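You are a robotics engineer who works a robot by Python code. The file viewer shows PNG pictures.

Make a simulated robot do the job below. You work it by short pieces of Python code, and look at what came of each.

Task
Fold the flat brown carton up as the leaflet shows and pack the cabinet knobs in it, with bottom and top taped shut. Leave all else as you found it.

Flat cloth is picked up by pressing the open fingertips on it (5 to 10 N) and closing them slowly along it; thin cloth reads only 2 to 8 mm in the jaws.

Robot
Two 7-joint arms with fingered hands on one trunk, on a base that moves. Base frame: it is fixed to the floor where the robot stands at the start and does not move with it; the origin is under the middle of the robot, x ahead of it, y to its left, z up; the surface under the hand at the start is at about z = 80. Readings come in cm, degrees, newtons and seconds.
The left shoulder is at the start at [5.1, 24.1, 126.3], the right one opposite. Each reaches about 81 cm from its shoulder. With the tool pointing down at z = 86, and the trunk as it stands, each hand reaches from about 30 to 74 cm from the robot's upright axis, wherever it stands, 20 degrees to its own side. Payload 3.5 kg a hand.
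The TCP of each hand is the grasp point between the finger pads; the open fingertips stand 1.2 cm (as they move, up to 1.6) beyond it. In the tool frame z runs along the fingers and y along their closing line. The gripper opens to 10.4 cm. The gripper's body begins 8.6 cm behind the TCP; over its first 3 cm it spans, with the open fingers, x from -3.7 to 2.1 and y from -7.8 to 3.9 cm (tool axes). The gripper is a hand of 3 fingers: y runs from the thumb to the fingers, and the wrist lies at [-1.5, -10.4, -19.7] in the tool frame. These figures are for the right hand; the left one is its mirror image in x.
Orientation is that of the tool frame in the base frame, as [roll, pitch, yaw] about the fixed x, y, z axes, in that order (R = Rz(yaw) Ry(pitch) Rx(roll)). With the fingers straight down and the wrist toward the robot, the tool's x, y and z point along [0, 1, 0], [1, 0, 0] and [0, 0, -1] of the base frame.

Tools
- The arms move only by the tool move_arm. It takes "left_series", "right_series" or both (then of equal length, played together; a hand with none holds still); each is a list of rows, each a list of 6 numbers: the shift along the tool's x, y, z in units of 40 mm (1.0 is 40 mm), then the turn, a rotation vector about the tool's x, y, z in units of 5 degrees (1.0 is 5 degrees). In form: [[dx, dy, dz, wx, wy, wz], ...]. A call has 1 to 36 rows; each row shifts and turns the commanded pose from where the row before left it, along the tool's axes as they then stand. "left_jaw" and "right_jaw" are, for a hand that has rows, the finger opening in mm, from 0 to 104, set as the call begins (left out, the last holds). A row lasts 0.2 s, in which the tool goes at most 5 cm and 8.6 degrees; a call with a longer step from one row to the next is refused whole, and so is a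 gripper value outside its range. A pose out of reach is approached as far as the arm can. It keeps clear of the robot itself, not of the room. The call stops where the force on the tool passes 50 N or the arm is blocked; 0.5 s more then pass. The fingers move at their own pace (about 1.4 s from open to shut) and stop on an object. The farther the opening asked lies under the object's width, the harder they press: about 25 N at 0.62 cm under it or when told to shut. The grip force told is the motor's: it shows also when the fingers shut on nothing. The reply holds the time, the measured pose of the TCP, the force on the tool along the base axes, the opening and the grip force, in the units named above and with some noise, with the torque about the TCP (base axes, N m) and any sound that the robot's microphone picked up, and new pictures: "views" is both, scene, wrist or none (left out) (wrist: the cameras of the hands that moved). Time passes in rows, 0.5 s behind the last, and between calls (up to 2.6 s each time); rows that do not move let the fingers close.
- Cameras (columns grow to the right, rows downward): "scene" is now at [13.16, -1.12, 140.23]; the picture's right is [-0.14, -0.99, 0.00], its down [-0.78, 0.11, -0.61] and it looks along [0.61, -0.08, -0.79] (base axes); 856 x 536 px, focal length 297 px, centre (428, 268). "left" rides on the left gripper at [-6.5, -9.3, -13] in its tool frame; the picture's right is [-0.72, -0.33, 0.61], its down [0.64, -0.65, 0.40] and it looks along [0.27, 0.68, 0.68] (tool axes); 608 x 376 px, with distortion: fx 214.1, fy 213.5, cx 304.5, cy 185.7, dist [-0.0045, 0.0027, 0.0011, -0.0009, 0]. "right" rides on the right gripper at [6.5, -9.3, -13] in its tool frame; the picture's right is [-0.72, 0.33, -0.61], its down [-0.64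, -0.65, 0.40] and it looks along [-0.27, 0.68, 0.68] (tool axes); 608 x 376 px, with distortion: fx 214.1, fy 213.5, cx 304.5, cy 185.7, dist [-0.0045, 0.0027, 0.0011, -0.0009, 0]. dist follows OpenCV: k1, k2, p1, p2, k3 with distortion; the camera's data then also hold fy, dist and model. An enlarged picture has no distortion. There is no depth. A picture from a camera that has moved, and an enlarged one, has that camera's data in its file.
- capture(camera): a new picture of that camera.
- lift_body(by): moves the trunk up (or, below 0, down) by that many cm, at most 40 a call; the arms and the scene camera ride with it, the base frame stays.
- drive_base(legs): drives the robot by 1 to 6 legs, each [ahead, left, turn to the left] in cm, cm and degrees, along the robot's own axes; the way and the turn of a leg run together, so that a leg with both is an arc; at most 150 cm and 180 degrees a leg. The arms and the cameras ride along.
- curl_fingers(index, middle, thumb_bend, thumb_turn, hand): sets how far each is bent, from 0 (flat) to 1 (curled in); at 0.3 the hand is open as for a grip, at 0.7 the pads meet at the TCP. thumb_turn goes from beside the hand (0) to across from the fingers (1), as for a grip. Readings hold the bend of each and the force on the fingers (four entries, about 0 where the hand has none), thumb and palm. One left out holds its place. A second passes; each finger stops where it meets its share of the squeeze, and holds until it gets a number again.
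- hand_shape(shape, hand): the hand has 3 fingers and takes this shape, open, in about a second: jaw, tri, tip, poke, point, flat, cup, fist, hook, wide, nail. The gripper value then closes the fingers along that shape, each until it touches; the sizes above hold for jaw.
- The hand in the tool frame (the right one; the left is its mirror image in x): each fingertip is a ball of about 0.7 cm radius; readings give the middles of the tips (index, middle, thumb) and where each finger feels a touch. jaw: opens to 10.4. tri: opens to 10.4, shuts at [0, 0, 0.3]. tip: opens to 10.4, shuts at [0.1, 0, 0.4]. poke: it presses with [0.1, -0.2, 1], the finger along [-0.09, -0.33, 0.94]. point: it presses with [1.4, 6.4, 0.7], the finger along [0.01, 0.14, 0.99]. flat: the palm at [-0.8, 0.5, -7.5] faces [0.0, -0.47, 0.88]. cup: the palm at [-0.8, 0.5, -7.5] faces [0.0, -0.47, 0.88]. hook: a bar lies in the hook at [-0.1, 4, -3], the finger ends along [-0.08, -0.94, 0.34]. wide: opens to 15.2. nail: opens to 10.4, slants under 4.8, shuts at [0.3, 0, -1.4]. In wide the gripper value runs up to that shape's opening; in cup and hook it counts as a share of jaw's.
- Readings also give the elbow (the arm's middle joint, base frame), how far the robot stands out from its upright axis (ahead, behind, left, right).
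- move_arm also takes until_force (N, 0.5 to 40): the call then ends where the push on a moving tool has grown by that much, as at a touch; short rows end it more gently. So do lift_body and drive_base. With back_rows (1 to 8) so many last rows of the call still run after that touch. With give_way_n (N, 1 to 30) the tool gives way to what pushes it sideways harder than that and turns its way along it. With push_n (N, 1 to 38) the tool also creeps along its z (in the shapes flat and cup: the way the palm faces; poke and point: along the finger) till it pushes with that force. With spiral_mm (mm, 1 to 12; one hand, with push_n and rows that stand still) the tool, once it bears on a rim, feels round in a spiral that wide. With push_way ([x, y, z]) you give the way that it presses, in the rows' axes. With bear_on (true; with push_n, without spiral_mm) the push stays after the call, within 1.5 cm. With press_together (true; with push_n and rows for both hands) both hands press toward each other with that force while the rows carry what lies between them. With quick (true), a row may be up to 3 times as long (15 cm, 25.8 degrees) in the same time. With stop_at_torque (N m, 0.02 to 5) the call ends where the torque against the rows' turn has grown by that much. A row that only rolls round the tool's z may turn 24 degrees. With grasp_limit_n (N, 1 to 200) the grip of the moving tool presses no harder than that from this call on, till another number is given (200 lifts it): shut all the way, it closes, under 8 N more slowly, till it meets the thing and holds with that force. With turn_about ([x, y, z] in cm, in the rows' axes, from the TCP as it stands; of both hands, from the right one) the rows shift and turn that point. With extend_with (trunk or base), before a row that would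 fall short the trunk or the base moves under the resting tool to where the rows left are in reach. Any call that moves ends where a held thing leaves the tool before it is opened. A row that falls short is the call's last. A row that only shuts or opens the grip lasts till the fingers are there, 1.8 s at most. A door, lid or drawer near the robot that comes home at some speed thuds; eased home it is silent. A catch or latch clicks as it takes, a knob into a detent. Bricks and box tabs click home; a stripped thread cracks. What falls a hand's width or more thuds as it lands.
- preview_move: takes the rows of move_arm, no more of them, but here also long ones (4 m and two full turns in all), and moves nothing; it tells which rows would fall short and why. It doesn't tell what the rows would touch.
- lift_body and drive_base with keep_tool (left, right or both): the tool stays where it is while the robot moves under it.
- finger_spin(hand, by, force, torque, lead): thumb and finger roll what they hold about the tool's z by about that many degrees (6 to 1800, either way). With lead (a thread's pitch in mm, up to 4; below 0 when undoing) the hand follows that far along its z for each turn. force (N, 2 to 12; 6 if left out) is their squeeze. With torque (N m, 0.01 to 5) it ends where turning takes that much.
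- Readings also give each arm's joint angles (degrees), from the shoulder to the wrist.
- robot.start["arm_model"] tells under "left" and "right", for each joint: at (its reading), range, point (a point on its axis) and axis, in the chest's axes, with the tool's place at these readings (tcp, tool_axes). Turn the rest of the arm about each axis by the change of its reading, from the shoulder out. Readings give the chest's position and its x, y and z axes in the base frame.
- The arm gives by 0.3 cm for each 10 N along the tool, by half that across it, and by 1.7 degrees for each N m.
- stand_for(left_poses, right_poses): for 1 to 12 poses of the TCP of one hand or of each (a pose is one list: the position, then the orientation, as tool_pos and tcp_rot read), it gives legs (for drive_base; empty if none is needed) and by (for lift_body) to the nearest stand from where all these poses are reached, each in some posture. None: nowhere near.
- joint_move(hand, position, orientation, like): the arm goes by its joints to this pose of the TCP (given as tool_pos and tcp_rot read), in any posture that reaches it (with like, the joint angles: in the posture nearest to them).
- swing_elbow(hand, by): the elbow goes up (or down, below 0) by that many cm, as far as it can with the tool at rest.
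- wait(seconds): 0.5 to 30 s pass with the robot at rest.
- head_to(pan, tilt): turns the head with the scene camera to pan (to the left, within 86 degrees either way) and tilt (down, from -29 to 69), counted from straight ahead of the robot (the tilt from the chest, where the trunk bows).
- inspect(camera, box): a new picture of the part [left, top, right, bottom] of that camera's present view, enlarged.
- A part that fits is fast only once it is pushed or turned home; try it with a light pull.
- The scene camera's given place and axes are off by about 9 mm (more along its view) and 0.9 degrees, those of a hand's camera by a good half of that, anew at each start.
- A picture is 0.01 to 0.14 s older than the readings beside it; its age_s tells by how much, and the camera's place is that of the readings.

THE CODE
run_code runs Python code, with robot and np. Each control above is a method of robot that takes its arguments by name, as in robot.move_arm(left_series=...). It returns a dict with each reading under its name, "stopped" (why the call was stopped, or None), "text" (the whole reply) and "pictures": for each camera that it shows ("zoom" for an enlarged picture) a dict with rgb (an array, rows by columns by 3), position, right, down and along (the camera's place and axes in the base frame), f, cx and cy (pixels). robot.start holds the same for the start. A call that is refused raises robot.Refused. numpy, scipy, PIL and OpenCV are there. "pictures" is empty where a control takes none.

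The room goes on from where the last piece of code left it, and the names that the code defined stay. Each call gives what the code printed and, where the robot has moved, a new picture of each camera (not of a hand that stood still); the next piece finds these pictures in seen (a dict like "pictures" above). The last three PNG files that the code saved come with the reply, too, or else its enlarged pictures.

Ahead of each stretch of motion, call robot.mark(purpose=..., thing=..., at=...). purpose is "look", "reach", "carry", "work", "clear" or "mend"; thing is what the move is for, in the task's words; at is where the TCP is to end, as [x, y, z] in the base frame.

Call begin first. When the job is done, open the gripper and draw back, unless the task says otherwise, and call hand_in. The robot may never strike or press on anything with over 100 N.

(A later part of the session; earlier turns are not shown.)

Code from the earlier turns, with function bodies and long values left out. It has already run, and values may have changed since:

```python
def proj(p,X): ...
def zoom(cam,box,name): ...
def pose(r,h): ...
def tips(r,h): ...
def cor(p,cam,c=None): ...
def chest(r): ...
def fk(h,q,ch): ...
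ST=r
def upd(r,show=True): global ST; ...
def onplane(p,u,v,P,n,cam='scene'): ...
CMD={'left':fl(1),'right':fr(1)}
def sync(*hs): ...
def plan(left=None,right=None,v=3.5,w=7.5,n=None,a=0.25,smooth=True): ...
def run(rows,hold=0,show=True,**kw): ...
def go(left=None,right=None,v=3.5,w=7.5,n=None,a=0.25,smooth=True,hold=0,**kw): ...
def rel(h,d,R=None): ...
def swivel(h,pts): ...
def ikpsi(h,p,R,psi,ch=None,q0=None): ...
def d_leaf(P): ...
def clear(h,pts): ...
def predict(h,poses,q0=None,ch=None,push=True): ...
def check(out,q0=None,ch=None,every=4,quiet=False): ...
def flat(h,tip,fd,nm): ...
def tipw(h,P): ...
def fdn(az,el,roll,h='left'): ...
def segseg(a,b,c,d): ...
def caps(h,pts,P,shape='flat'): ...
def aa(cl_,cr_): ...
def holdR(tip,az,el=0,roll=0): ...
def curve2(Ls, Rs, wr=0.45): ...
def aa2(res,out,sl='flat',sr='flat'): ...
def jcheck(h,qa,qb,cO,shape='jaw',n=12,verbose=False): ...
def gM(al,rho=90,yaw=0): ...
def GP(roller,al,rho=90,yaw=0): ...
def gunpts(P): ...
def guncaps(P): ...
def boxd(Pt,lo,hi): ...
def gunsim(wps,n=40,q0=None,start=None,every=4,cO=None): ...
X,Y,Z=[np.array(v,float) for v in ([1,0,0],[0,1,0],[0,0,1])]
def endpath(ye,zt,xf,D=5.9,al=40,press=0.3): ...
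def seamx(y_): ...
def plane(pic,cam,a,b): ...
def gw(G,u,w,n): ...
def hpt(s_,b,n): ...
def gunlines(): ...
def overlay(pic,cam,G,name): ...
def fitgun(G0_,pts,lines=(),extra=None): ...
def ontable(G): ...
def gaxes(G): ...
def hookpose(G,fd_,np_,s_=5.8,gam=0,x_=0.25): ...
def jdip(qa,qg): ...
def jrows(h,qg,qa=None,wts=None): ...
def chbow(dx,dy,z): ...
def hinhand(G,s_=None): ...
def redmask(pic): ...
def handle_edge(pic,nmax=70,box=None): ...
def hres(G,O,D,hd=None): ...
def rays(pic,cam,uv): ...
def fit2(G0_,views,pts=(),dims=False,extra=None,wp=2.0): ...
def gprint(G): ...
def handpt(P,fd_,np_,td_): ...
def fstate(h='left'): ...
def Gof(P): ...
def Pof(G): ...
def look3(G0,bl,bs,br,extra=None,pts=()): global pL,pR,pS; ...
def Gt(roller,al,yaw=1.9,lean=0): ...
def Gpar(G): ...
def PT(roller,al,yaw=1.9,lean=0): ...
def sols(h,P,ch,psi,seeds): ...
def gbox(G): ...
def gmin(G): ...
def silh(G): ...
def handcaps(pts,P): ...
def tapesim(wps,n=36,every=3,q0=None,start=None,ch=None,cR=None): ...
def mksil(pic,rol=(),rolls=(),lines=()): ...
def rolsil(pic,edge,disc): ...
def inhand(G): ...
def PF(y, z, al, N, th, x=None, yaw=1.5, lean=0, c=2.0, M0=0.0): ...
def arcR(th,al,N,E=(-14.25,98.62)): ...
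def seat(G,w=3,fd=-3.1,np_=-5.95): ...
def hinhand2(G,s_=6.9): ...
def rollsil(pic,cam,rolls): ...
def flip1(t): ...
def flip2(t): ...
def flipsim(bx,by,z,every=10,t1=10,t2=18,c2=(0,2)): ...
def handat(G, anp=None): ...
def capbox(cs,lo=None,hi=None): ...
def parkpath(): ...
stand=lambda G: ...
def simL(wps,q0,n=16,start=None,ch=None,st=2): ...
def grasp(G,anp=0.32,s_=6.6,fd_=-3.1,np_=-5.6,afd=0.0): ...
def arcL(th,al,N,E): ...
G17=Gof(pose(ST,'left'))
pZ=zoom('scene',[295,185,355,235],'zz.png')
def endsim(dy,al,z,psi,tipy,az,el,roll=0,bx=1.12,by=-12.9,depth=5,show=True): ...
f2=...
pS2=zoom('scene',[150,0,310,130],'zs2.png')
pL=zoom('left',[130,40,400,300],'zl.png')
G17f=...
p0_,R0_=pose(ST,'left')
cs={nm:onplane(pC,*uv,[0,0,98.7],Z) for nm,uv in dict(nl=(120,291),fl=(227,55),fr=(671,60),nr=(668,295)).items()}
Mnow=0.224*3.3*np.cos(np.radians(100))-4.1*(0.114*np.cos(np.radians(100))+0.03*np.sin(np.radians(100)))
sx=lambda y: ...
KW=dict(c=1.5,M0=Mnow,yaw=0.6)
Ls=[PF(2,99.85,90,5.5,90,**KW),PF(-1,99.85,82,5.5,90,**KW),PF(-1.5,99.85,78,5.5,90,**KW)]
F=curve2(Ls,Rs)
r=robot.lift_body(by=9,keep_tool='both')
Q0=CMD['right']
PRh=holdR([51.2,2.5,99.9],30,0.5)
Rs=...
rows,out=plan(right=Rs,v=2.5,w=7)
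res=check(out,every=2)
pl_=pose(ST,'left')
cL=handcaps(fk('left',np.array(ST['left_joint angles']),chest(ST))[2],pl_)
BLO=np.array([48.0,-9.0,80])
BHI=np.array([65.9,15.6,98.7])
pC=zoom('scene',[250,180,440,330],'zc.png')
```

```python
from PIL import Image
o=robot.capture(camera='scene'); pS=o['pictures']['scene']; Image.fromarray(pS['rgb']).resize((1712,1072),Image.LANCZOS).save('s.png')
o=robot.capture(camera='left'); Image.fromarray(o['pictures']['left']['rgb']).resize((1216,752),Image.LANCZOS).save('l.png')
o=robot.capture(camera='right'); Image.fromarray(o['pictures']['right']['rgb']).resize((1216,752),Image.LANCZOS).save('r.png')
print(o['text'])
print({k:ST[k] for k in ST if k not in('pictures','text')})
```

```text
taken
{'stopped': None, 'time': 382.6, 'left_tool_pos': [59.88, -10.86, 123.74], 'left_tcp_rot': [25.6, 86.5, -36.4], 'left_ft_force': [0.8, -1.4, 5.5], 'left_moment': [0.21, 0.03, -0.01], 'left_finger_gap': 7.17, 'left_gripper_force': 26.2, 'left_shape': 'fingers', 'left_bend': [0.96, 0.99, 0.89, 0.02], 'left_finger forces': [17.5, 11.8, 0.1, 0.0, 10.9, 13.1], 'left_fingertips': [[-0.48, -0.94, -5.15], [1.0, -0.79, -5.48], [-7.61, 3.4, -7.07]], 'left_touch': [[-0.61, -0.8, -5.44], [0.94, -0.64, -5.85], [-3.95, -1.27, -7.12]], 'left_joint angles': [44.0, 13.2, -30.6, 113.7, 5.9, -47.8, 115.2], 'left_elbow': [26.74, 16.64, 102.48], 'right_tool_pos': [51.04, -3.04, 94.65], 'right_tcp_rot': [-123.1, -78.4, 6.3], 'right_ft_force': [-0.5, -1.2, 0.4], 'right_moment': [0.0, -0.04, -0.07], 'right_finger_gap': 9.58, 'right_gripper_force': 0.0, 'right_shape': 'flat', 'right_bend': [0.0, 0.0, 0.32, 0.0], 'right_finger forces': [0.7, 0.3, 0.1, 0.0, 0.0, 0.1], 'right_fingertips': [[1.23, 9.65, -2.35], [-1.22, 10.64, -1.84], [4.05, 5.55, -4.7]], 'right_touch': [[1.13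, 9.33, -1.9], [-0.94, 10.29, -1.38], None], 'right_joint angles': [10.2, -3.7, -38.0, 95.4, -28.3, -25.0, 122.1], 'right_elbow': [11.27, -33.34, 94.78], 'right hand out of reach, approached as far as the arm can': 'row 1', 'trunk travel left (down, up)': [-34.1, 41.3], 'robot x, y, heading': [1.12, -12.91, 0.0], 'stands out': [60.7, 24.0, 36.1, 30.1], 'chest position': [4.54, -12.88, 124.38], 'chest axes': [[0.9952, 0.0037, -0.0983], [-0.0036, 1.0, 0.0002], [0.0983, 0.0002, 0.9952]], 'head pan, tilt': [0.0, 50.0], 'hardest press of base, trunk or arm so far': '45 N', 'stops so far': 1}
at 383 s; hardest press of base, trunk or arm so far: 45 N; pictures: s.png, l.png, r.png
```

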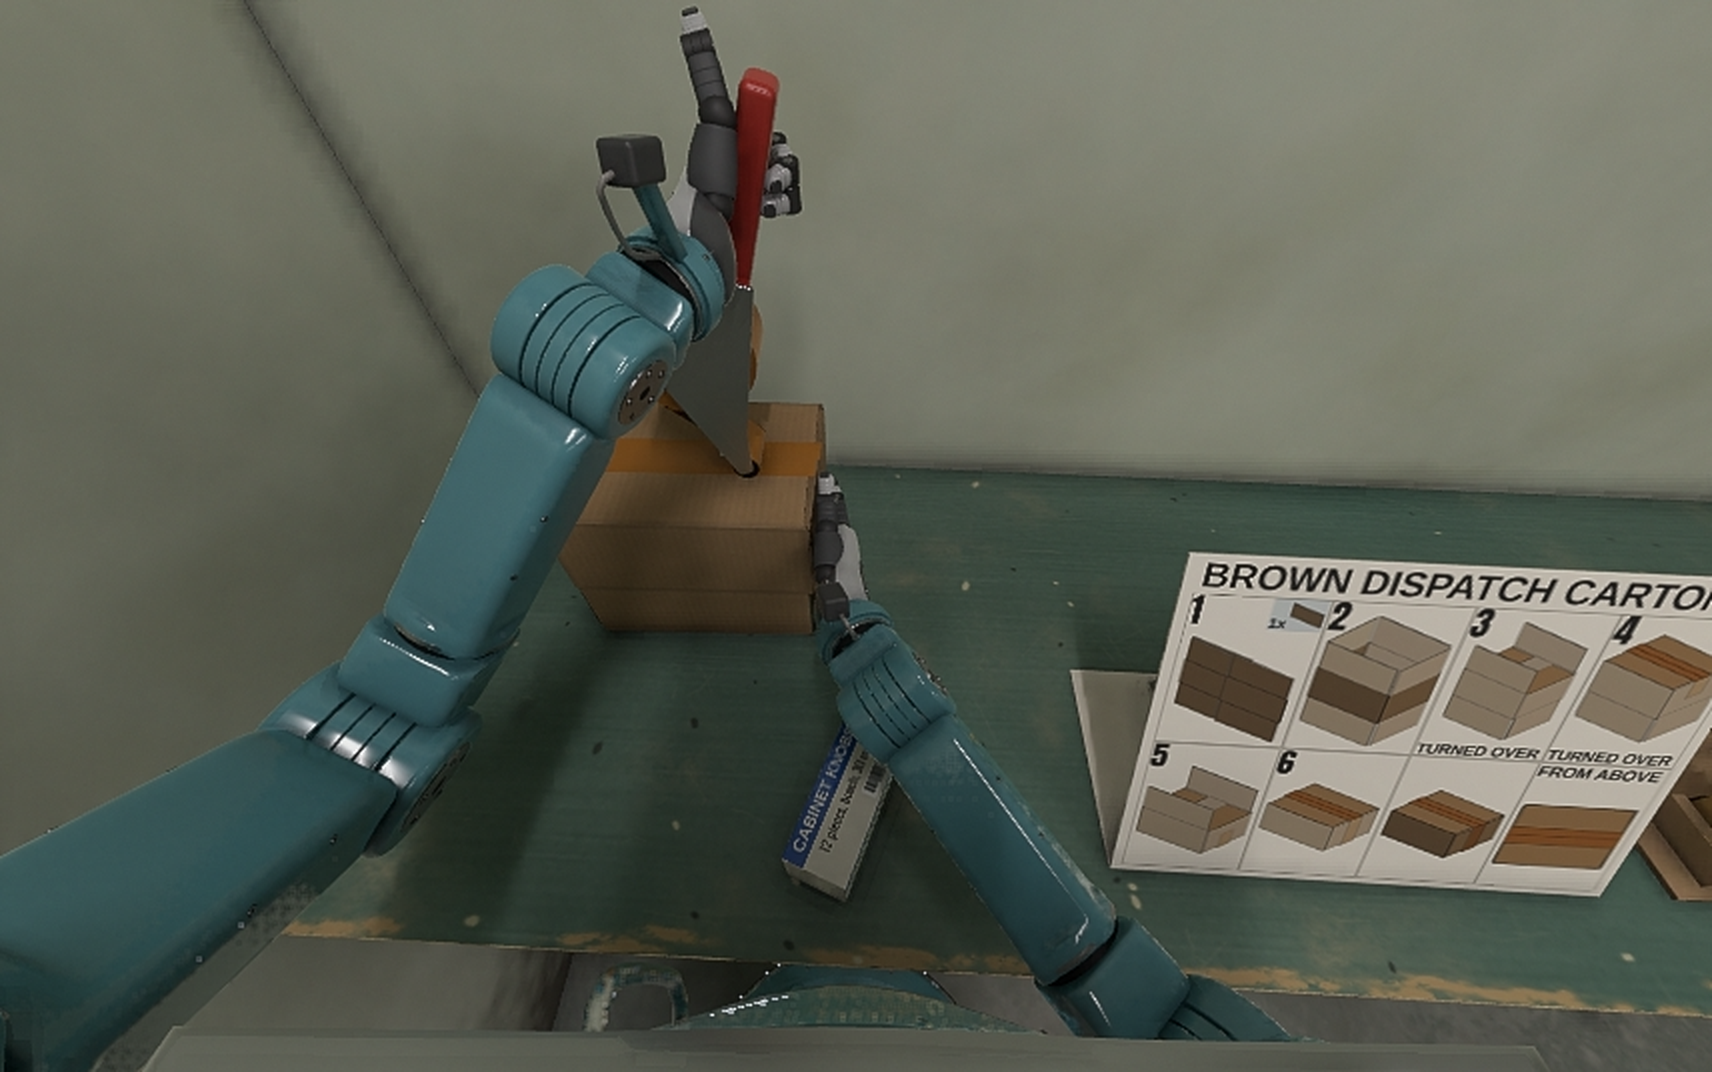

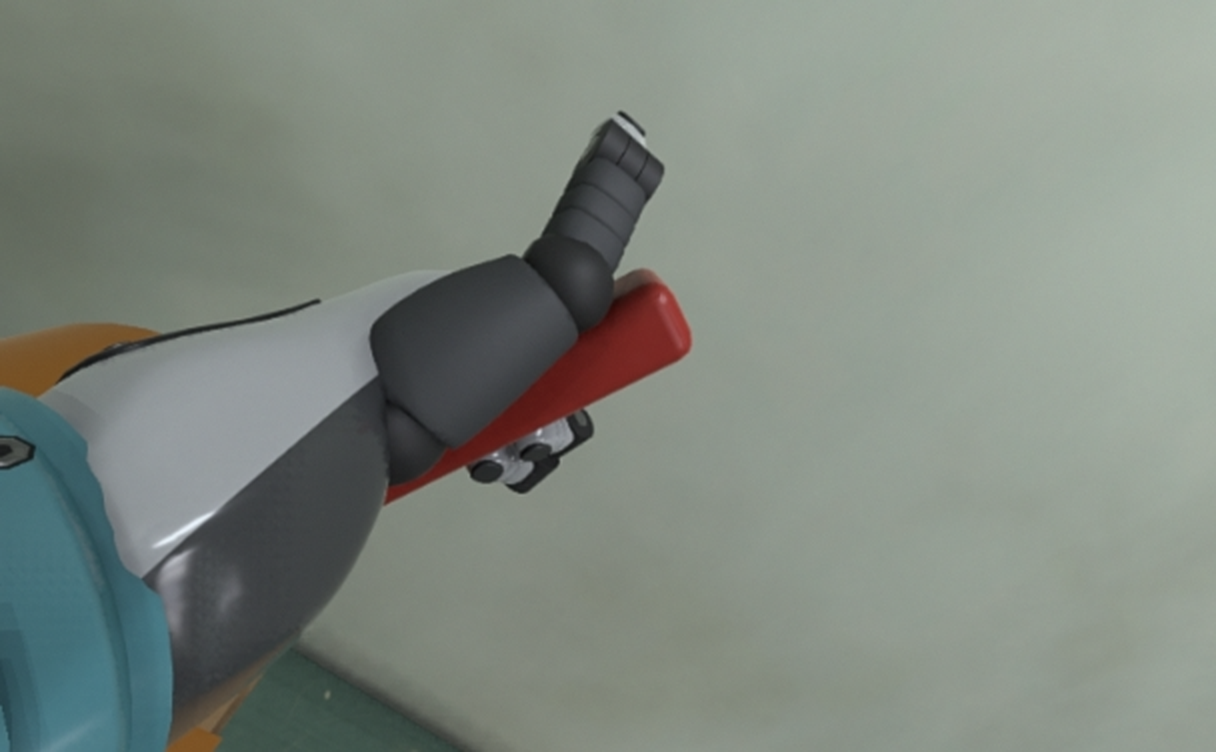

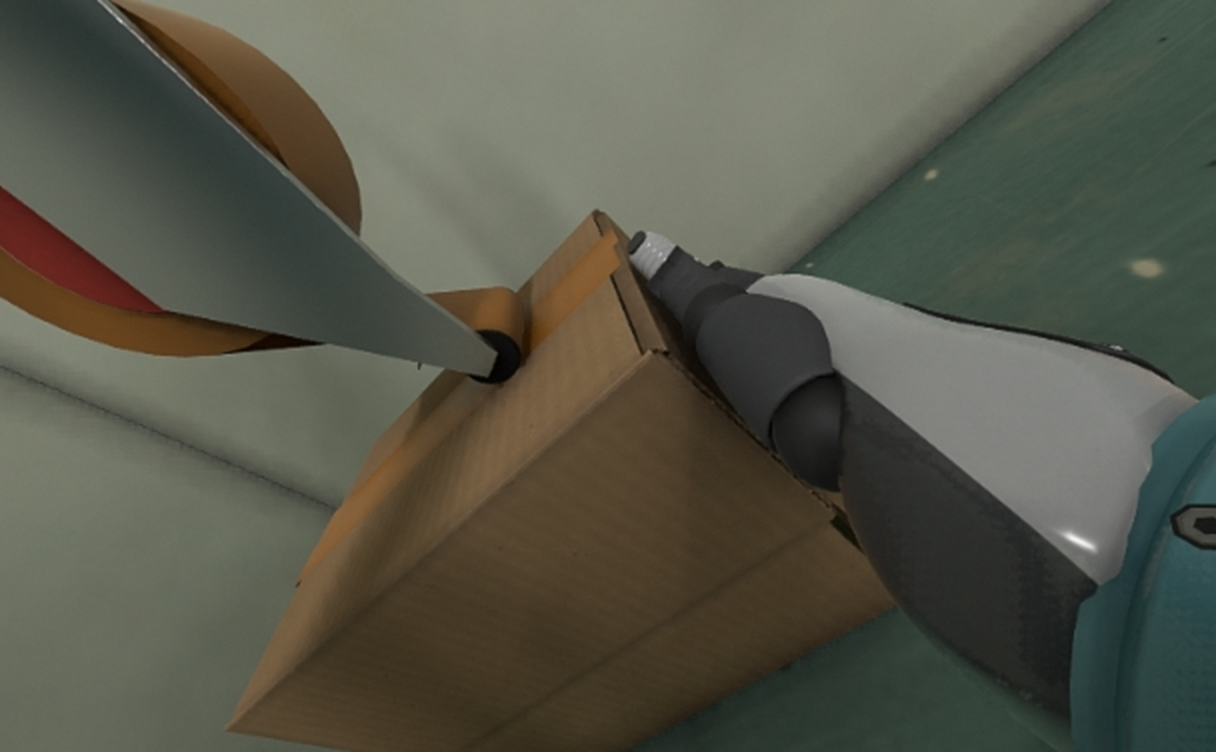

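```python
pC=zoom('scene',[270,180,450,330],'z.png')
print(pC['rgb'].shape)
for nm,(u,v) in dict(nr=(640,301),fr=(667,81),nl=(228,293)).items(): print(nm,np.round(onplane(pC,u,v,[0,0,98.7],Z),2))
print(CMD['left'][0],Gpar(Gof(CMD['left'])),Gpar(Gof(pose(ST,'left'))),CMD['right'][0])
print(BLO,BHI, sx(0))
```

```text
(536, 856, 3)
nr [ 48.58 -11.15  98.7 ]
fr [ 65.89 -12.17  98.7 ]
nl [48.55  9.46 98.7 ]
[ 60.   -10.81 123.54] (array([57.2 , -1.87, 99.5 ]), np.float64(79.1), np.float64(0.6), np.float64(-0.0)) (array([57.01, -1.73, 99.78]), np.float64(78.6), np.float64(0.8), np.float64(0.1)) [51.04 -3.04 94.65]
[48. -9. 80.] [65.9 15.6 98.7] 57.2
at 383 s; hardest press of base, trunk or arm so far: 45 N; pictures: z.png
```

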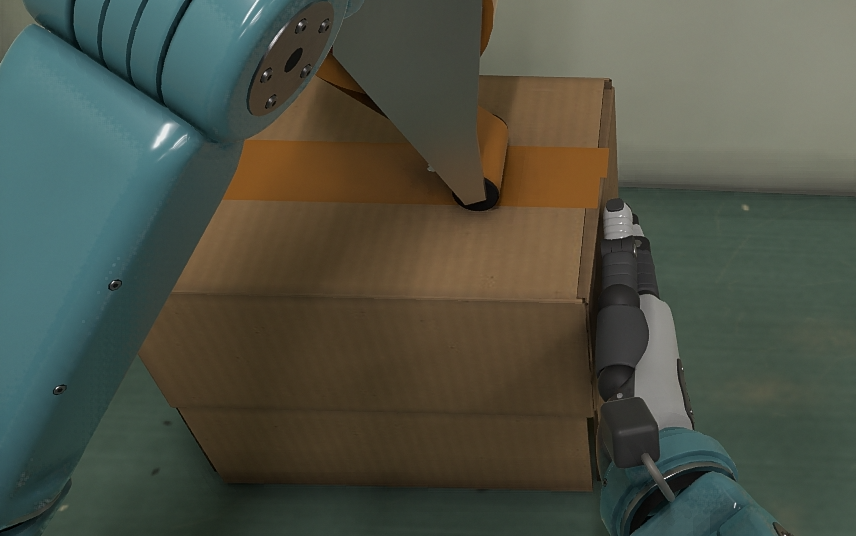

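```python
for nm,(u,v,z) in dict(nrflap=(578,299,98.7),frflap=(605,78,98.7),nl=(172,293,98.7),nrwall=(586,302,98.3),frwall=(614,86,98.3),t1=(610,148,98.7),t2=(600,208,98.7),t3=(245,140,98.7),t4=(225,200,98.7),br=(591,490,80),bl=(222,484,80)).items(): print(nm,np.round(onplane(pC,u,v,[0,0,z],Z),2))
print(np.round(tips(ST,'right'),2))
sync('right')
Rs=[rel('right',[-2,-2.0,0.8]),(Rs[1][0]+np.array([0,-1.5,1.2]),Rs[1][1]),(Rs[2][0]+np.array([0,-0.5,1.0]),Rs[2][1]),Rs[3],PRh]
rows,out=plan(right=Rs,v=3.0,w=7.5)
res=check(out,every=3)
hcL=handcaps(fk('left',np.array(ST['left_joint angles']),chest(ST))[2],pose(ST,'left'))
for x,P in zip(res['right'],out['right']):
    c=caps('right',x[3],P); print(np.round(tipw('right',P),1),capbox(c),'aa %.1f %s %s'%aa(hcL,c))
```

```text
nrflap [48.63 -8.05 98.7 ]
frflap [66.06 -8.43 98.7 ]
nl [48.48 12.24 98.7 ]
nrwall [48.78 -8.42 98.3 ]
frwall [65.82 -8.97 98.3 ]
t1 [59.83 -9.06 98.7 ]
t2 [55.04 -8.77 98.7 ]
t3 [59.88 11.67 98.7 ]
t4 [55.07 11.45 98.7 ]
br [48.45 -7.84 80.  ]
bl [48.33 15.61 80.  ]
[[58.7  -9.48 94.49]
 [59.3  -9.52 91.86]
 [54.64 -9.65 98.2 ]]
r 2 [47.9 -5.4 95.9] [ 11   7 -46 107 -31 -33 130] psi 12 elb [ 11.2 -38.8  94.3] wr [ 30.  -18.5  98.6] 
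r 5 [41.6 -6.6 98.6] [ 14  19 -57 124 -29 -48 120] psi 23 elb [ 12.3 -44.5  95.4] wr [ 24.8 -20.7 103. ] 
r 8 [40.3 -6.3 98.8] [ 24  23 -64 129 -21 -59 103] psi 33 elb [ 16.9 -46.   97.2] wr [ 24.8 -20.7 106. ] 
r 11 [40.  -4.7 98.2] [ 36  19 -71 128 -13 -70  85] psi 41 elb [ 22.1 -44.3  99.2] wr [ 25.5 -18.2 108.6] 
r 14 [41.5 -2.8 96.9] [ 45  14 -78 121 -11 -75  72] psi 48 elb [ 26.1 -41.4 101.4] wr [ 26.8 -14.5 109. ] 
r 17 [43.2 -1.  93.8] [ 48  10 -83 111 -13 -72  66] psi 51 elb [ 27.4 -39.1 102.3] wr [ 28.  -11.5 106.5] 
r 18 [43.3 -0.8 93.2] [ 48  10 -83 110 -13 -71  66] psi 51 elb [ 27.2 -39.  102.1] wr [ 28.1 -11.3 105.9] 
right min clearance {'lwall': 44.3, 'leaf': 3.0, 'bwall': 37.7, 'bench': 9.2} max err 0.0 0.0
[ 58.9 -10.1  92.1] (-0.9, 'fing') aa 6.2 roller thumb
[ 57.8 -11.3  92.6] (0.3, 'fing') aa 7.4 roller thumb
[ 56.3 -11.9  93.7] (0.9, 'fing') aa 7.9 roller fing
[ 54.4 -12.3  95.4] (1.2, 'fing') aa 7.6 roller fing
[ 52.4 -12.5  97.3] (1.3, 'fing') aa 7.5 roller fing
[ 50.8 -12.4  98.9] (1.4, 'fing') aa 7.8 roller fing
[ 50.  -12.1 100.1] (1.6, 'fing') aa 7.8 roller fing
[ 50.  -11.3 101. ] (1.8, 'fing') aa 7.3 roller fing
[ 50.  -10.3 101.8] (2.1, 'fing') aa 6.6 roller fing
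[ 49.9  -9.  102.4] (2.5, 'fing') aa 5.6 plate fing
[ 49.8  -7.6 102.8] (2.9, 'fing') aa 4.6 plate fing
[ 49.7  -6.  103.2] (3.1, 'fing') aa 3.9 plate fing
[ 49.5  -4.4 103.3] (3.1, 'fing') aa 3.6 plate fing
[ 49.6  -2.9 103.4] (3.1, 'fing') aa 3.4 plate fing
[ 50.2  -1.2 103.1] (2.7, 'fing') aa 3.0 plate2 fing
[ 50.8   0.4 102.5] (1.9, 'fing') aa 2.3 plate2 fing
[ 51.    1.7 101.7] (1.0, 'fing') aa 2.3 plate2 fing
[ 51.1   2.3 100.5] (-0.2, 'fing') aa 2.4 plate2 fing
[51.2  2.5 99.9] (-0.8, 'fing') aa 2.6 plate2 fing
at 383 s; hardest press of base, trunk or arm so far: 45 N; pictures: none, as the robot has not moved
```

```python
robot.mark(purpose='reach',thing='carton',at=[43.3,-0.8,93.2])
r=run(rows)
print(np.round(tips(ST,'right'),2),tipw('right',pose(ST,'right')))
```

```text
t 386.8 stopped: None
  L [59.88, -10.86, 123.74] [22.4, 86.3, -39.5] F [0.0, -1.4, 4.2] M [0.08, 0.01, 0.01] gap 7.01 grip 33.4 ff [17.5, 17.5, 0.0, 0.1, 15.3, 16.4] 
     q [43.5, 13.1, -30.6, 113.5, 5.6, -47.1, 115.3] elb [26.47, 16.65, 103.09]
  R [43.37, -0.7, 93.18] [152.4, 0.0, 120.2] F [0.4, -0.3, 0.5] M [0.0, 0.0, -0.03] gap 0.01 grip 0.1 ff [0.1, 0.0, 0.0, 0.0, 0.0, 0.1] 
     q [42.6, 8.7, -78.3, 108.8, -15.0, -68.8, 60.7] elb [25.12, -38.61, 100.65]
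  chest [4.33, -13.06, 124.66] [0.9953, 0.0037, -0.0965] out [60.6, 24.0, 36.0, 31.9] base [1.12, -12.91, 0.0]
  >> left_touch: [[-0.57, -0.84, -5.38], [0.94, -0.65, -5.9], [-4.05, -1.43, -7.07]]
  >> right joints allow a turn about the tool's z of: [40.0, -90.0]
  >> hardest press of base, trunk or arm so far: 45 N
  >> stops so far: 1
[[ 49.2    3.99  99.89]
 [ 51.4    2.56  99.74]
 [ 43.81   4.3  100.02]] [51.29  2.62 99.86]
at 387 s; hardest press of base, trunk or arm so far: 45 N; pictures: scene, right
```

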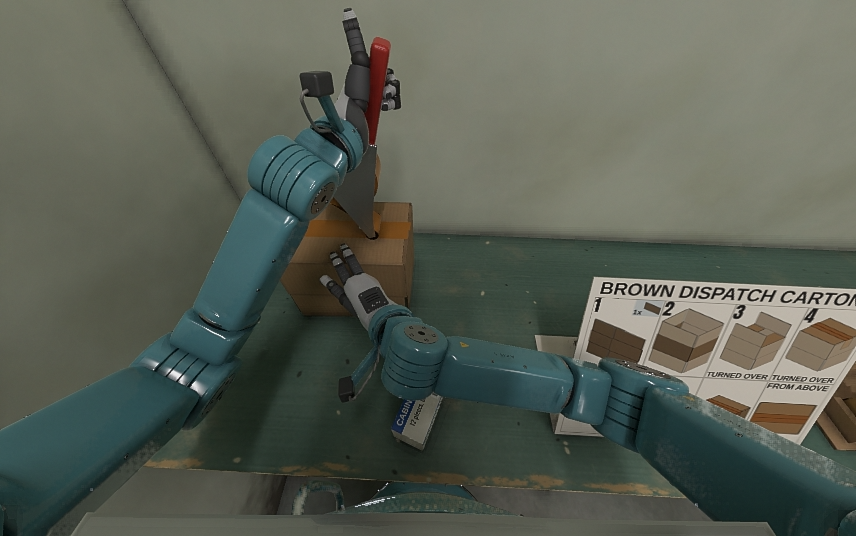

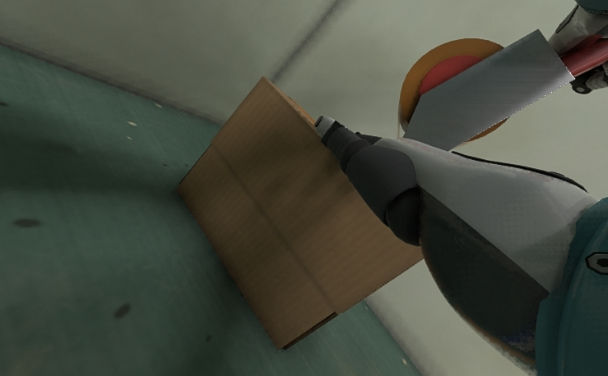

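```python
print(Gpar(Gof(pose(ST,'left'))),Gpar(Gof(CMD['left'])))
sx=lambda y:57.3
ER=(-8.55,98.62)
def arcR(th,al,N,E=None):
    E=ER if E is None else E; t=np.radians(th); return PF(E[0]+1.25*np.cos(t),E[1]+1.25*np.sin(t),al,N,th,**KW)
W1=[PF(-4.5,99.85,58,6,90,**KW),PF(-7.3,99.85,38,6,90,**KW),arcR(90,32,6)]
W2=[arcR(120,28,5.5),arcR(150,26,5),arcR(180,25,5),PF(ER[0]-1.35,96,25,5,180,**KW),PF(ER[0]-1.35,93.3,25,5,180,**KW)]
PRp=holdR([51.2,2.5,98.9],30,0.5)
for zz in (124.7,128):
    ch=chbow(1.12,-13.0,zz)
    qL=predict('left',[CMD['left']]*3,None,ch,push=False)[-1][0]; qR,_,_,ptsR=predict('right',[PRp]*3,None,ch)[-1]
    print('z',zz,np.round(qL),np.round(qR),np.round(ptsR[3]),clear('right',ptsR))
    tapesim(W1+W2,n=24,every=3,q0=qL,ch=ch,cR=caps('right',ptsR,PRp,'flat'))
```

```text
(array([57.01, -1.86, 99.73]), np.float64(78.9), np.float64(0.9), np.float64(0.1)) (array([57.2 , -1.87, 99.5 ]), np.float64(79.1), np.float64(0.6), np.float64(-0.0))
z 124.7 [ 43.  14. -30. 114.   6. -47. 115.] [ 44.   9. -82. 108. -16. -69.  65.] [ 26. -39. 101.] {'lwall': np.float64(44.32301195582398), 'leaf': np.float64(3.8040261650803275), 'bwall': np.float64(42.40255132252922), 'bench': np.float64(14.407474856934837)}
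2 [57.25 -3.25 99.35] 71.6 [ 46   9 -36 111   1 -51 112] psi 29 elb [ 28.  14. 103.] wr [ 42.  -3. 121.] aa 4.0 plate2 fing leaf 31.3 
5 [57.29 -4.53 99.21] 64.1 [ 49   5 -41 106  -3 -54 110] psi 30 elb [ 29.  12. 104.] wr [ 42.  -7. 120.] aa 5.2 plate2 fing leaf 27.7 
8 [57.3  -5.67 99.13] 56.4 [ 51   1 -46 100  -7 -56 107] psi 32 elb [ 30.  10. 105.] wr [ 42. -11. 120.] aa 4.8 fore hand leaf 24.1 
11 [57.3  -6.74 98.89] 48.6 [ 53  -3 -51  94 -10 -58 105] psi 34 elb [ 30.   7. 106.] wr [ 42. -14. 119.] aa 3.2 fore hand leaf 20.4 
14 [57.3  -8.05 98.75] 40.7 [ 55  -8 -55  86 -13 -59 103] psi 36 elb [ 30.   5. 107.] wr [ 42. -18. 118.] aa 1.6 fore hand leaf 15.8 
17 [57.3  -9.24 98.85] 32.5 [ 58 -13 -59  76 -15 -60 101] psi 38 elb [ 30.   2. 108.] wr [ 42. -22. 116.] aa 0.6 fore hand leaf 11.6 
20 [57.3  -9.18 99.49] 22.9 [ 59 -17 -63  68 -16 -61  98] psi 41 elb [ 30.   0. 109.] wr [ 42. -25. 114.] aa 0.0 fore hand leaf 7.9 
23 [57.3  -9.24 94.17] 22.3 [ 56 -17 -66  61 -21 -55 104] psi 41 elb [ 29.  -0. 107.] wr [ 42. -25. 109.] aa -2.6 fore hand leaf 3.0 
z 128 [ 38.  14. -31. 111.   4. -40. 116.] [ 42.   9. -83. 102. -19. -63.  68.] [ 25. -39. 104.] {'lwall': np.float64(44.32294158600624), 'leaf': np.float64(6.455023395475833), 'bwall': np.float64(42.40274621734232), 'bench': np.float64(17.224713219578486)}
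2 [57.25 -3.25 99.35] 71.6 [ 41   9 -36 108  -1 -45 113] psi 28 elb [ 26.  14. 105.] wr [ 42.  -3. 121.] aa 4.0 plate2 fing leaf 31.3 
5 [57.29 -4.53 99.21] 64.1 [ 44   5 -41 103  -6 -48 110] psi 28 elb [ 27.  12. 106.] wr [ 42.  -7. 120.] aa 5.2 plate2 fing leaf 27.7 
8 [57.3  -5.67 99.13] 56.4 [ 46   1 -46  97 -10 -51 107] psi 29 elb [ 27.   9. 107.] wr [ 42. -11. 120.] aa 5.5 elb cam leaf 24.1 
11 [57.3  -6.74 98.89] 48.6 [ 48  -4 -50  90 -14 -52 105] psi 31 elb [ 28.   7. 107.] wr [ 42. -14. 119.] aa 3.9 fore hand leaf 20.4 
14 [57.3  -8.05 98.75] 40.7 [ 50  -9 -54  82 -17 -53 103] psi 32 elb [ 28.   4. 109.] wr [ 42. -18. 118.] aa 2.4 fore hand leaf 15.8 
17 [57.3  -9.24 98.85] 32.5 [ 52 -14 -58  72 -20 -54 102] psi 34 elb [ 28.   1. 110.] wr [ 42. -22. 116.] aa 1.0 fore wr leaf 11.6 
20 [57.3  -9.18 99.49] 22.9 [ 54 -18 -61  62 -21 -55  99] psi 37 elb [ 28.  -1. 111.] wr [ 42. -25. 114.] aa 0.2 fore wr leaf 7.9 
23 [57.3  -9.24 94.17] 22.3 [ 52 -19 -63  53 -28 -48 106] psi 36 elb [ 27.  -1. 110.] wr [ 42. -25. 109.] aa -2.2 fore wr leaf 3.0
at 387 s; hardest press of base, trunk or arm so far: 45 N; pictures: none, as the robot has not moved
```

```python
for z_ in (124.7,128,131):
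  for psi in (40,55,70,85):
    for al in (22,28):
        endsim(4.55,al,z_,psi,2.5,30,0.5,depth=5.2)
```

```text
dy 4.55 al 22 z 124.7 [ 56 -19 -66  56 -23 -53 105] psi 40 err 0.0 elb [ 29.  -1. 108.] wr [ 42. -26. 108.] aa -3.1 fore hand leaf (np.float64(2.4), 'cam') | R [ 35   7 -72 108 -18 -66  53] wr [ 28. -11. 105.] leafR 5.6
dy 4.55 al 28 z 124.7 [ 56 -16 -64  64 -22 -53 108] psi 40 err 0.0 elb [ 29.   0. 107.] wr [ 42. -24. 110.] aa -2.4 fore hand leaf (np.float64(4.9), 'cam') | R [ 35   7 -72 108 -18 -66  53] wr [ 28. -11. 105.] leafR 5.6
dy 4.55 al 22 z 124.7 [ 63 -17 -77  56 -15 -55 114] psi 55 err 0.0 elb [ 30.  -0. 110.] wr [ 42. -26. 108.] aa -1.2 fore hand leaf (np.float64(2.4), 'cam') | R [ 35   7 -72 108 -18 -66  53] wr [ 28. -11. 105.] leafR 5.6
dy 4.55 al 28 z 124.7 [ 63 -13 -76  64 -15 -56 117] psi 55 err 0.0 elb [ 31.   2. 110.] wr [ 42. -24. 110.] aa -0.5 fore hand leaf (np.float64(4.9), 'cam') | R [ 35   7 -72 108 -18 -66  53] wr [ 28. -11. 105.] leafR 5.6
dy 4.55 al 22 z 124.7 [ 70 -16 -88  56  -7 -57 122] psi 70 err 0.0 elb [ 32.  -0. 112.] wr [ 42. -26. 108.] aa 0.7 fore hand leaf (np.float64(2.4), 'cam') | R [ 35   7 -72 108 -18 -66  53] wr [ 28. -11. 105.] leafR 5.6
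dy 4.55 al 28 z 124.7 [ 71 -12 -87  64  -7 -58 127] psi 70 err 0.0 elb [ 33.   2. 112.] wr [ 42. -24. 110.] aa 1.6 fore hand leaf (np.float64(4.9), 'cam') | R [ 35   7 -72 108 -18 -66  53] wr [ 28. -11. 105.] leafR 5.6
dy 4.55 al 22 z 124.7 [  77  -17 -100   56    1  -57  131] psi 85 err 0.0 elb [ 33.  -0. 115.] wr [ 42. -26. 108.] aa 2.4 fore wr leaf (np.float64(2.4), 'cam') | R [ 35   7 -72 108 -18 -66  53] wr [ 28. -11. 105.] leafR 5.6
dy 4.55 al 28 z 124.7 [ 78 -12 -98  64   0 -58 136] psi 85 err 0.0 elb [ 34.   2. 116.] wr [ 42. -24. 110.] aa 3.6 fore hand leaf (np.float64(4.9), 'cam') | R [ 35   7 -72 108 -18 -66  53] wr [ 28. -11. 105.] leafR 5.6
dy 4.55 al 22 z 128 [ 54 -22 -66  47 -28 -46 111] psi 40 err 0.0 elb [ 27.  -2. 111.] wr [ 42. -26. 108.] aa -2.1 fore wr leaf (np.float64(2.4), 'cam') | R [ 32   7 -73 102 -21 -59  56] wr [ 28. -11. 105.] leafR 8.4
dy 4.55 al 28 z 128 [ 53 -17 -65  56 -26 -48 113] psi 40 err 0.0 elb [ 28.  -0. 110.] wr [ 42. -24. 110.] aa -1.4 fore wr leaf (np.float64(4.9), 'cam') | R [ 32   7 -73 102 -21 -59  56] wr [ 28. -11. 105.] leafR 8.4
dy 4.55 al 22 z 128 [ 60 -20 -78  47 -19 -49 119] psi 55 err 0.0 elb [ 29.  -2. 113.] wr [ 42. -26. 108.] aa -0.6 fore wr leaf (np.float64(2.4), 'cam') | R [ 32   7 -73 102 -21 -59  56] wr [ 28. -11. 105.] leafR 8.4
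dy 4.55 al 28 z 128 [ 60 -15 -77  56 -19 -51 122] psi 55 err 0.0 elb [ 30.   1. 112.] wr [ 42. -24. 110.] aa 0.4 fore wr leaf (np.float64(4.9), 'cam') | R [ 32   7 -73 102 -21 -59  56] wr [ 28. -11. 105.] leafR 8.4
dy 4.55 al 22 z 128 [ 66 -19 -90  47 -11 -51 127] psi 70 err 0.0 elb [ 30.  -1. 115.] wr [ 42. -26. 108.] aa 0.8 fore wr leaf (np.float64(2.4), 'cam') | R [ 32   7 -73 102 -21 -59  56] wr [ 28. -11. 105.] leafR 8.4
dy 4.55 al 28 z 128 [ 67 -14 -89  56 -11 -53 131] psi 70 err 0.0 elb [ 31.   1. 115.] wr [ 42. -24. 110.] aa 2.1 fore wr leaf (np.float64(4.9), 'cam') | R [ 32   7 -73 102 -21 -59  56] wr [ 28. -11. 105.] leafR 8.4
dy 4.55 al 22 z 128 [  72  -20 -102   47   -2  -51  135] psi 85 err 0.0 elb [ 31.  -2. 117.] wr [ 42. -26. 108.] aa 2.2 fore wr leaf (np.float64(2.4), 'cam') | R [ 32   7 -73 102 -21 -59  56] wr [ 28. -11. 105.] leafR 8.4
dy 4.55 al 28 z 128 [  74  -15 -100   56   -4  -53  140] psi 85 err 0.0 elb [ 32.   1. 117.] wr [ 42. -24. 110.] aa 3.6 fore wr leaf (np.float64(4.9), 'cam') | R [ 32   7 -73 102 -21 -59  56] wr [ 28. -11. 105.] leafR 8.4
dy 4.55 al 22 z 131 [ 56 -23 -75  37 -27 -42 123] psi 50 err 0.2 elb [ 27.  -3. 115.] wr [ 42. -26. 108.] aa -0.1 fore wr leaf (np.float64(2.4), 'cam') | R [ 30   7 -73  96 -24 -54  59] wr [ 28. -11. 105.] leafR 10.7
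dy 4.55 al 28 z 131 [ 52 -19 -66  48 -31 -43 119] psi 40 err 0.0 elb [ 27.  -1. 113.] wr [ 42. -24. 110.] aa -0.5 fore wr leaf (np.float64(4.9), 'cam') | R [ 30   7 -73  96 -24 -54  59] wr [ 28. -11. 105.] leafR 10.7
dy 4.55 al 22 z 131 [ 58 -23 -82  37 -23 -43 126] psi 58 err 0.1 elb [ 27.  -3. 116.] wr [ 42. -26. 108.] aa 0.5 fore wr leaf (np.float64(2.4), 'cam') | R [ 30   7 -73  96 -24 -54  59] wr [ 28. -11. 105.] leafR 10.7
dy 4.55 al 28 z 131 [ 58 -17 -78  48 -23 -45 127] psi 55 err 0.0 elb [ 28.  -0. 115.] wr [ 42. -24. 110.] aa 1.0 fore wr leaf (np.float64(4.9), 'cam') | R [ 30   7 -73  96 -24 -54  59] wr [ 28. -11. 105.] leafR 10.7
dy 4.55 al 22 z 131 [ 62 -23 -91  36 -15 -44 131] psi 70 err 0.1 elb [ 28.  -3. 117.] wr [ 42. -26. 108.] aa 1.3 fore wr leaf (np.float64(2.4), 'cam') | R [ 30   7 -73  96 -24 -54  59] wr [ 28. -11. 105.] leafR 10.7
dy 4.55 al 28 z 131 [ 64 -17 -90  48 -15 -47 135] psi 70 err 0.0 elb [ 30.  -0. 117.] wr [ 42. -24. 110.] aa 2.4 fore wr leaf (np.float64(4.9), 'cam') | R [ 30   7 -73  96 -24 -54  59] wr [ 28. -11. 105.] leafR 10.7
dy 4.55 al 22 z 131 [  66  -23 -100   37   -9  -45  136] psi 81 err 0.1 elb [ 29.  -3. 118.] wr [ 42. -26. 108.] aa 2.1 fore wr leaf (np.float64(2.4), 'cam') | R [ 30   7 -73  96 -24 -54  59] wr [ 28. -11. 105.] leafR 10.7
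dy 4.55 al 28 z 131 [  70  -17 -102   48   -7  -49  143] psi 85 err 0.0 elb [ 31.  -1. 119.] wr [ 42. -24. 110.] aa 3.6 fore wr leaf (np.float64(4.9), 'cam') | R [ 30   7 -73  96 -24 -54  59] wr [ 28. -11. 105.] leafR 10.7
at 387 s; hardest press of base, trunk or arm so far: 45 N; pictures: none, as the robot has not moved
```

```python
ch=chest(ST)
qR,_,_,ptsR=predict('right',[PRp]*3,None,ch)[-1]; cRp=caps('right',ptsR,PRp,'flat')
for psi in (50,60,70):
    q,e,ea,pts=ikpsi('left',*CMD['left'],psi,ch,ST['left_joint angles'])
    print('psi',psi,np.round(q),'elb',np.round(pts[3],1),'dz',round(pts[3][2]-ST['left_elbow'][2],1),{k:round(float(v),1) for k,v in clear('left',pts).items()})
    tapesim(W1+W2,n=24,every=4,q0=q,ch=ch,cR=cRp)
```

```text
psi 50 [ 55.  27. -48. 113.  -1. -45. 142.] elb [ 28.6  23.  107.9] dz 4.8 {'lwall': 9.4, 'leaf': 34.4, 'bwall': 29.4, 'bench': 21.1}
3 [57.27 -3.69 99.3 ] 69.1 [ 60  20 -55 108  -3 -52 135] psi 52 elb [ 31.  19. 109.] wr [ 42.  -4. 121.] aa 4.4 plate2 fing leaf 30.1 
7 [57.3  -5.32 99.16] 59.0 [ 64  13 -61 102  -4 -57 130] psi 54 elb [ 33.  15. 110.] wr [ 42.  -9. 120.] aa 6.0 plate2 fing leaf 25.3 
11 [57.3  -6.74 98.89] 48.6 [ 68   5 -68  93  -5 -60 125] psi 57 elb [ 33.  11. 111.] wr [ 42. -14. 119.] aa 7.0 fore hand leaf 20.4 
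15 [57.3  -8.65 98.7 ] 38.1 [ 70  -4 -73  81  -5 -61 121] psi 60 elb [ 34.   6. 112.] wr [ 42. -20. 117.] aa 5.2 fore hand leaf 14.3 
19 [57.3  -9.33 99.3 ] 26.1 [ 72 -11 -78  69  -4 -62 115] psi 64 elb [ 33.   2. 113.] wr [ 42. -24. 115.] aa 4.0 fore wr leaf 9.1 
23 [57.3  -9.24 94.17] 22.3 [ 67 -14 -83  60  -9 -57 118] psi 64 elb [ 32.   1. 111.] wr [ 42. -25. 109.] aa 0.3 fore hand leaf 3.0 
psi 60 [ 62.  32. -57. 113.  -5. -46. 154.] elb [ 29.5  25.  111.1] dz 8.0 {'lwall': 7.3, 'leaf': 34.4, 'bwall': 29.4, 'bench': 24.3}
3 [57.27 -3.69 99.3 ] 69.1 [ 68  24 -64 108  -4 -52 146] psi 62 elb [ 32.  21. 112.] wr [ 42.  -4. 121.] aa 4.4 plate2 fing leaf 30.1 
7 [57.3  -5.32 99.16] 59.0 [ 72  16 -70 101  -3 -57 140] psi 65 elb [ 34.  17. 113.] wr [ 42.  -9. 120.] aa 6.0 plate2 fing leaf 25.3 
11 [57.3  -6.74 98.89] 48.6 [ 75   7 -76  93  -3 -60 134] psi 68 elb [ 35.  12. 114.] wr [ 42. -14. 119.] aa 7.5 plate2 fing leaf 20.4 
15 [57.3  -8.65 98.7 ] 38.1 [ 77  -2 -81  81  -1 -62 129] psi 71 elb [ 35.   7. 115.] wr [ 42. -20. 117.] aa 7.0 fore hand leaf 14.3 
19 [57.3  -9.33 99.3 ] 26.1 [ 78 -11 -86  69   2 -62 122] psi 75 elb [ 34.   3. 116.] wr [ 42. -24. 115.] aa 5.5 fore wr leaf 9.1 
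23 [57.3  -9.24 94.17] 22.3 [ 73 -14 -91  60  -3 -58 125] psi 75 elb [ 33.   1. 113.] wr [ 42. -25. 109.] aa 1.8 fore hand leaf 3.0 
psi 70 [ 71.  36. -68. 113.  -8. -47. 166.] elb [ 30.3  26.6 114.7] dz 11.6 {'lwall': 5.8, 'leaf': 34.4, 'bwall': 29.4, 'bench': 27.9}
3 [57.27 -3.69 99.3 ] 69.1 [ 76  27 -74 108  -5 -53 157] psi 73 elb [ 33.  22. 116.] wr [ 42.  -4. 121.] aa 4.4 plate2 fing leaf 30.1 
7 [57.3  -5.32 99.16] 59.0 [ 80  18 -80 101  -2 -58 150] psi 75 elb [ 35.  18. 117.] wr [ 42.  -9. 120.] aa 6.0 plate2 fing leaf 25.3 
11 [57.3  -6.74 98.89] 48.6 [ 82   9 -85  93   0 -61 144] psi 79 elb [ 36.  13. 118.] wr [ 42. -14. 119.] aa 7.5 plate2 fing leaf 20.4 
15 [57.3  -8.65 98.7 ] 38.1 [ 84  -2 -90  81   3 -62 138] psi 82 elb [ 36.   7. 118.] wr [ 42. -20. 117.] aa 8.4 fore wr leaf 14.3 
19 [57.3  -9.33 99.3 ] 26.1 [ 84 -11 -95  69   7 -62 130] psi 86 elb [ 35.   3. 118.] wr [ 42. -24. 115.] aa 6.9 fore wr leaf 9.1 
23 [57.3  -9.24 94.17] 22.3 [  78  -15 -100   60    3  -58  132] psi 87 elb [ 33.   1. 116.] wr [ 42. -25. 109.] aa 3.1 fore wr leaf 3.0
at 387 s; hardest press of base, trunk or arm so far: 45 N; pictures: none, as the robot has not moved
```

```python
robot.mark(purpose='work',thing='tape on the bottom seam',at=[float(x) for x in np.round(W1[-1][0],1)])
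r=go(right=[PRp],v=0.5,show=False); print('R',r['right_ft_force'],r['right_finger forces'],'L',r['left_ft_force'])
r=upd(robot.swing_elbow(hand='left',by=9.5))
print(Gpar(Gof(pose(ST,'left'))))
```

```text
R [-0.8, -1.2, 2.2] [0.5, 1.8, 0.0, 0.0, 0.0, 0.0] L [0.4, -1.0, 4.3]
t 389.0 stopped: None
  L [59.8, -10.94, 123.78] [22.4, 86.3, -39.4] F [0.7, 0.2, 3.6] M [0.08, 0.06, 0.02] gap 7.0 grip 32.0 ff [16.6, 17.1, 0.0, 0.0, 14.6, 16.0] 
     q [65.4, 33.2, -61.0, 113.4, -5.7, -47.0, 157.6] elb [29.99, 25.4, 112.35]
  R [43.41, -0.8, 92.59] [151.7, 0.0, 120.1] F [0.4, -1.1, 4.9] M [0.2, -0.34, -0.03] gap 0.01 grip 0.1 ff [1.6, 3.2, 0.0, 0.1, 0.0, 0.1] 
     q [41.7, 8.9, -78.7, 107.8, -17.0, -67.3, 61.6] elb [24.93, -38.72, 100.81]
  chest [4.24, -12.89, 124.81] [0.9954, 0.0037, -0.0956] out [60.6, 24.0, 45.5, 31.9] base [1.12, -12.91, 0.0]
  >> left_touch: [[-0.64, -0.85, -5.32], [0.88, -0.72, -5.89], [-3.98, -1.49, -7.11]]
  >> right_touch: [[1.16, 9.41, -2.08], [-1.1, 10.42, -1.6], -]
  >> hardest press of base, trunk or arm so far: 45 N
  >> stops so far: 1
(array([56.92, -1.94, 99.77]), np.float64(78.9), np.float64(1.0), np.float64(0.1))
at 389 s; hardest press of base, trunk or arm so far: 45 N; pictures: scene, right
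```

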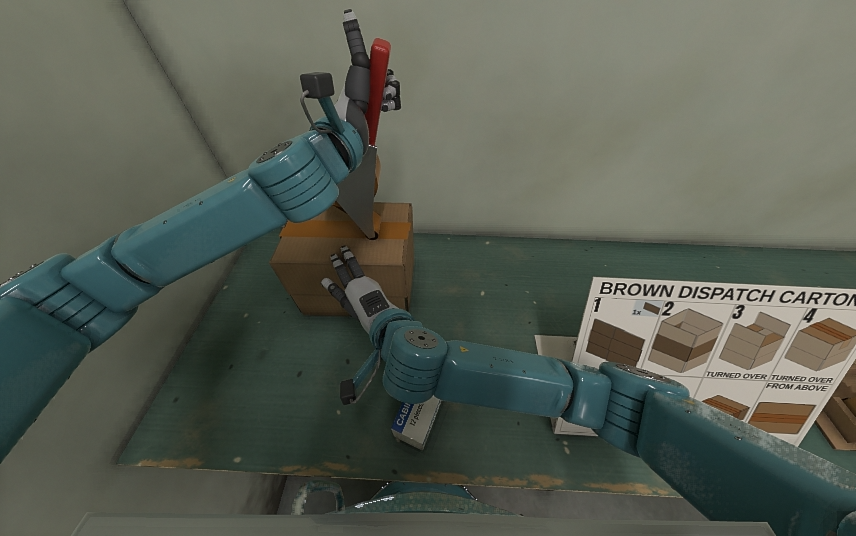

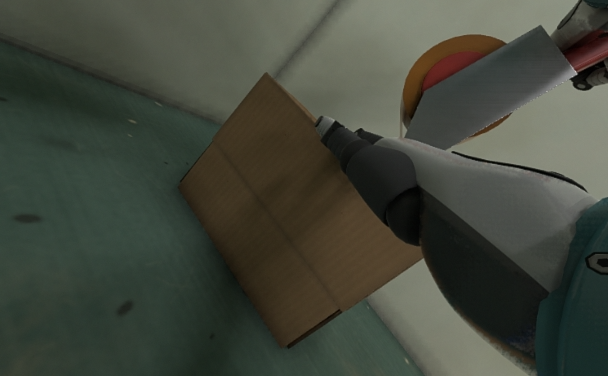

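```python
PRp=holdR([51.2,2.5,98.25],30,0.5)
rows,out=plan(left=W1,right=[PRp],v=2.0,w=4.5)
print(len(rows['left']))
r=run(rows)
print(Gpar(Gof(pose(ST,'left'))),Gpar(Gof(CMD['left'])))
pC=zoom('scene',[270,130,510,280],'z.png')
```

```text
16
t 392.7 stopped: None
  L [60.17, -32.27, 110.0] [149.1, 50.0, 86.3] F [0.6, -0.6, -4.0] M [-0.56, -0.17, -0.02] gap 6.95 grip 25.3 ff [14.7, 12.7, 0.0, 0.1, 13.3, 9.6] 
     q [78.1, -4.8, -84.9, 78.0, -1.0, -62.1, 131.5] elb [35.15, 5.94, 115.77]
  R [43.44, -0.68, 92.44] [150.6, -0.2, 120.3] F [0.8, 0.4, 10.1] M [0.38, -0.62, -0.03] gap 0.01 grip 0.1 ff [5.2, 5.2, 0.0, 0.1, 0.0, 0.0] 
     q [41.1, 9.1, -78.9, 107.3, -18.7, -65.9, 62.4] elb [24.49, -38.95, 100.44]
  chest [4.48, -12.92, 124.71] [0.9953, 0.0037, -0.0963] out [60.9, 24.0, 29.7, 32.0] base [1.12, -12.91, 0.0]
  >> left_touch: [[-0.65, -0.68, -5.59], [0.86, -0.59, -5.8], [-4.14, -1.29, -7.22]]
  >> right_touch: [[1.17, 9.52, -2.13], [-1.09, 10.36, -1.56], -]
  >> left joints allow a turn about the tool's z of: [70.0, -80.0]
  >> right joints allow a turn about the tool's z of: [40.0, -60.0]
  >> heard: rip, rip
  >> hardest press of base, trunk or arm so far: 45 N
  >> stops so far: 1
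(array([57.1 , -9.47, 98.32]), np.float64(36.6), np.float64(1.0), np.float64(-0.2)) (array([57.3 , -9.14, 98.65]), np.float64(35.4), np.float64(0.6), np.float64(0.0))
at 393 s; hardest press of base, trunk or arm so far: 45 N; pictures: scene, right, left, z.png
```

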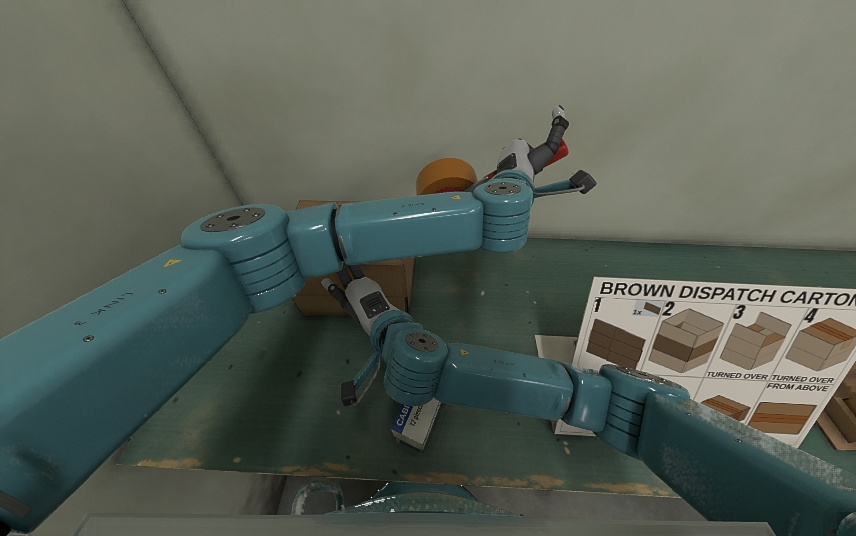

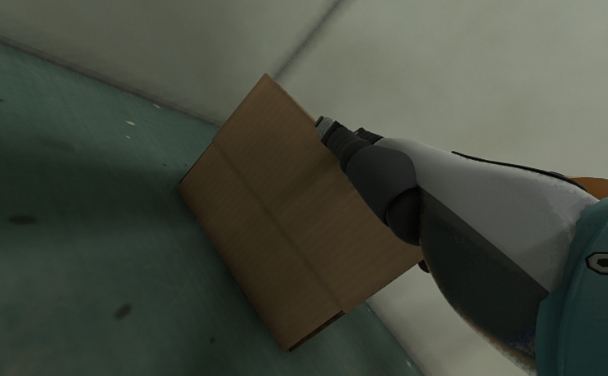

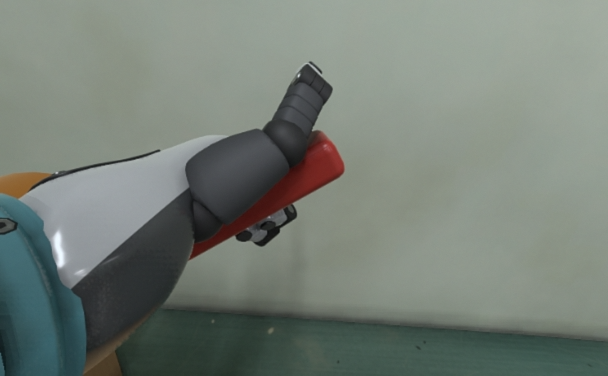

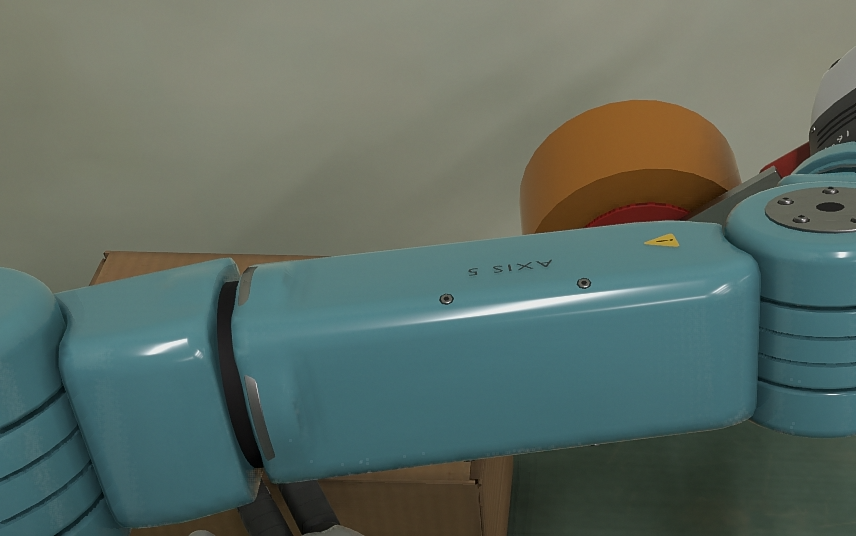

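```python
pR=zoom('right',[370,220,490,300],'z.png')
pL=zoom('left',[0,250,200,376],'z2.png')
G=Gof(pose(ST,'left')); print(gw(G,0,0,0),gw(G,0,0,5.7))
for P_ in (gw(G,0,0,0),gw(G,0,0,5.7),[48.7,-8.4,98.3],[48.45,-7.84,80]): print(np.round(proj(cor(pR,'right'),P_)))
```

```text
[54.1  -9.52 98.31] [59.8  -9.42 98.33]
[294. 116.]
[253.  62.]
[303. 141.]
[-388.  599.]
at 393 s; hardest press of base, trunk or arm so far: 45 N; pictures: z.png, z2.png
```

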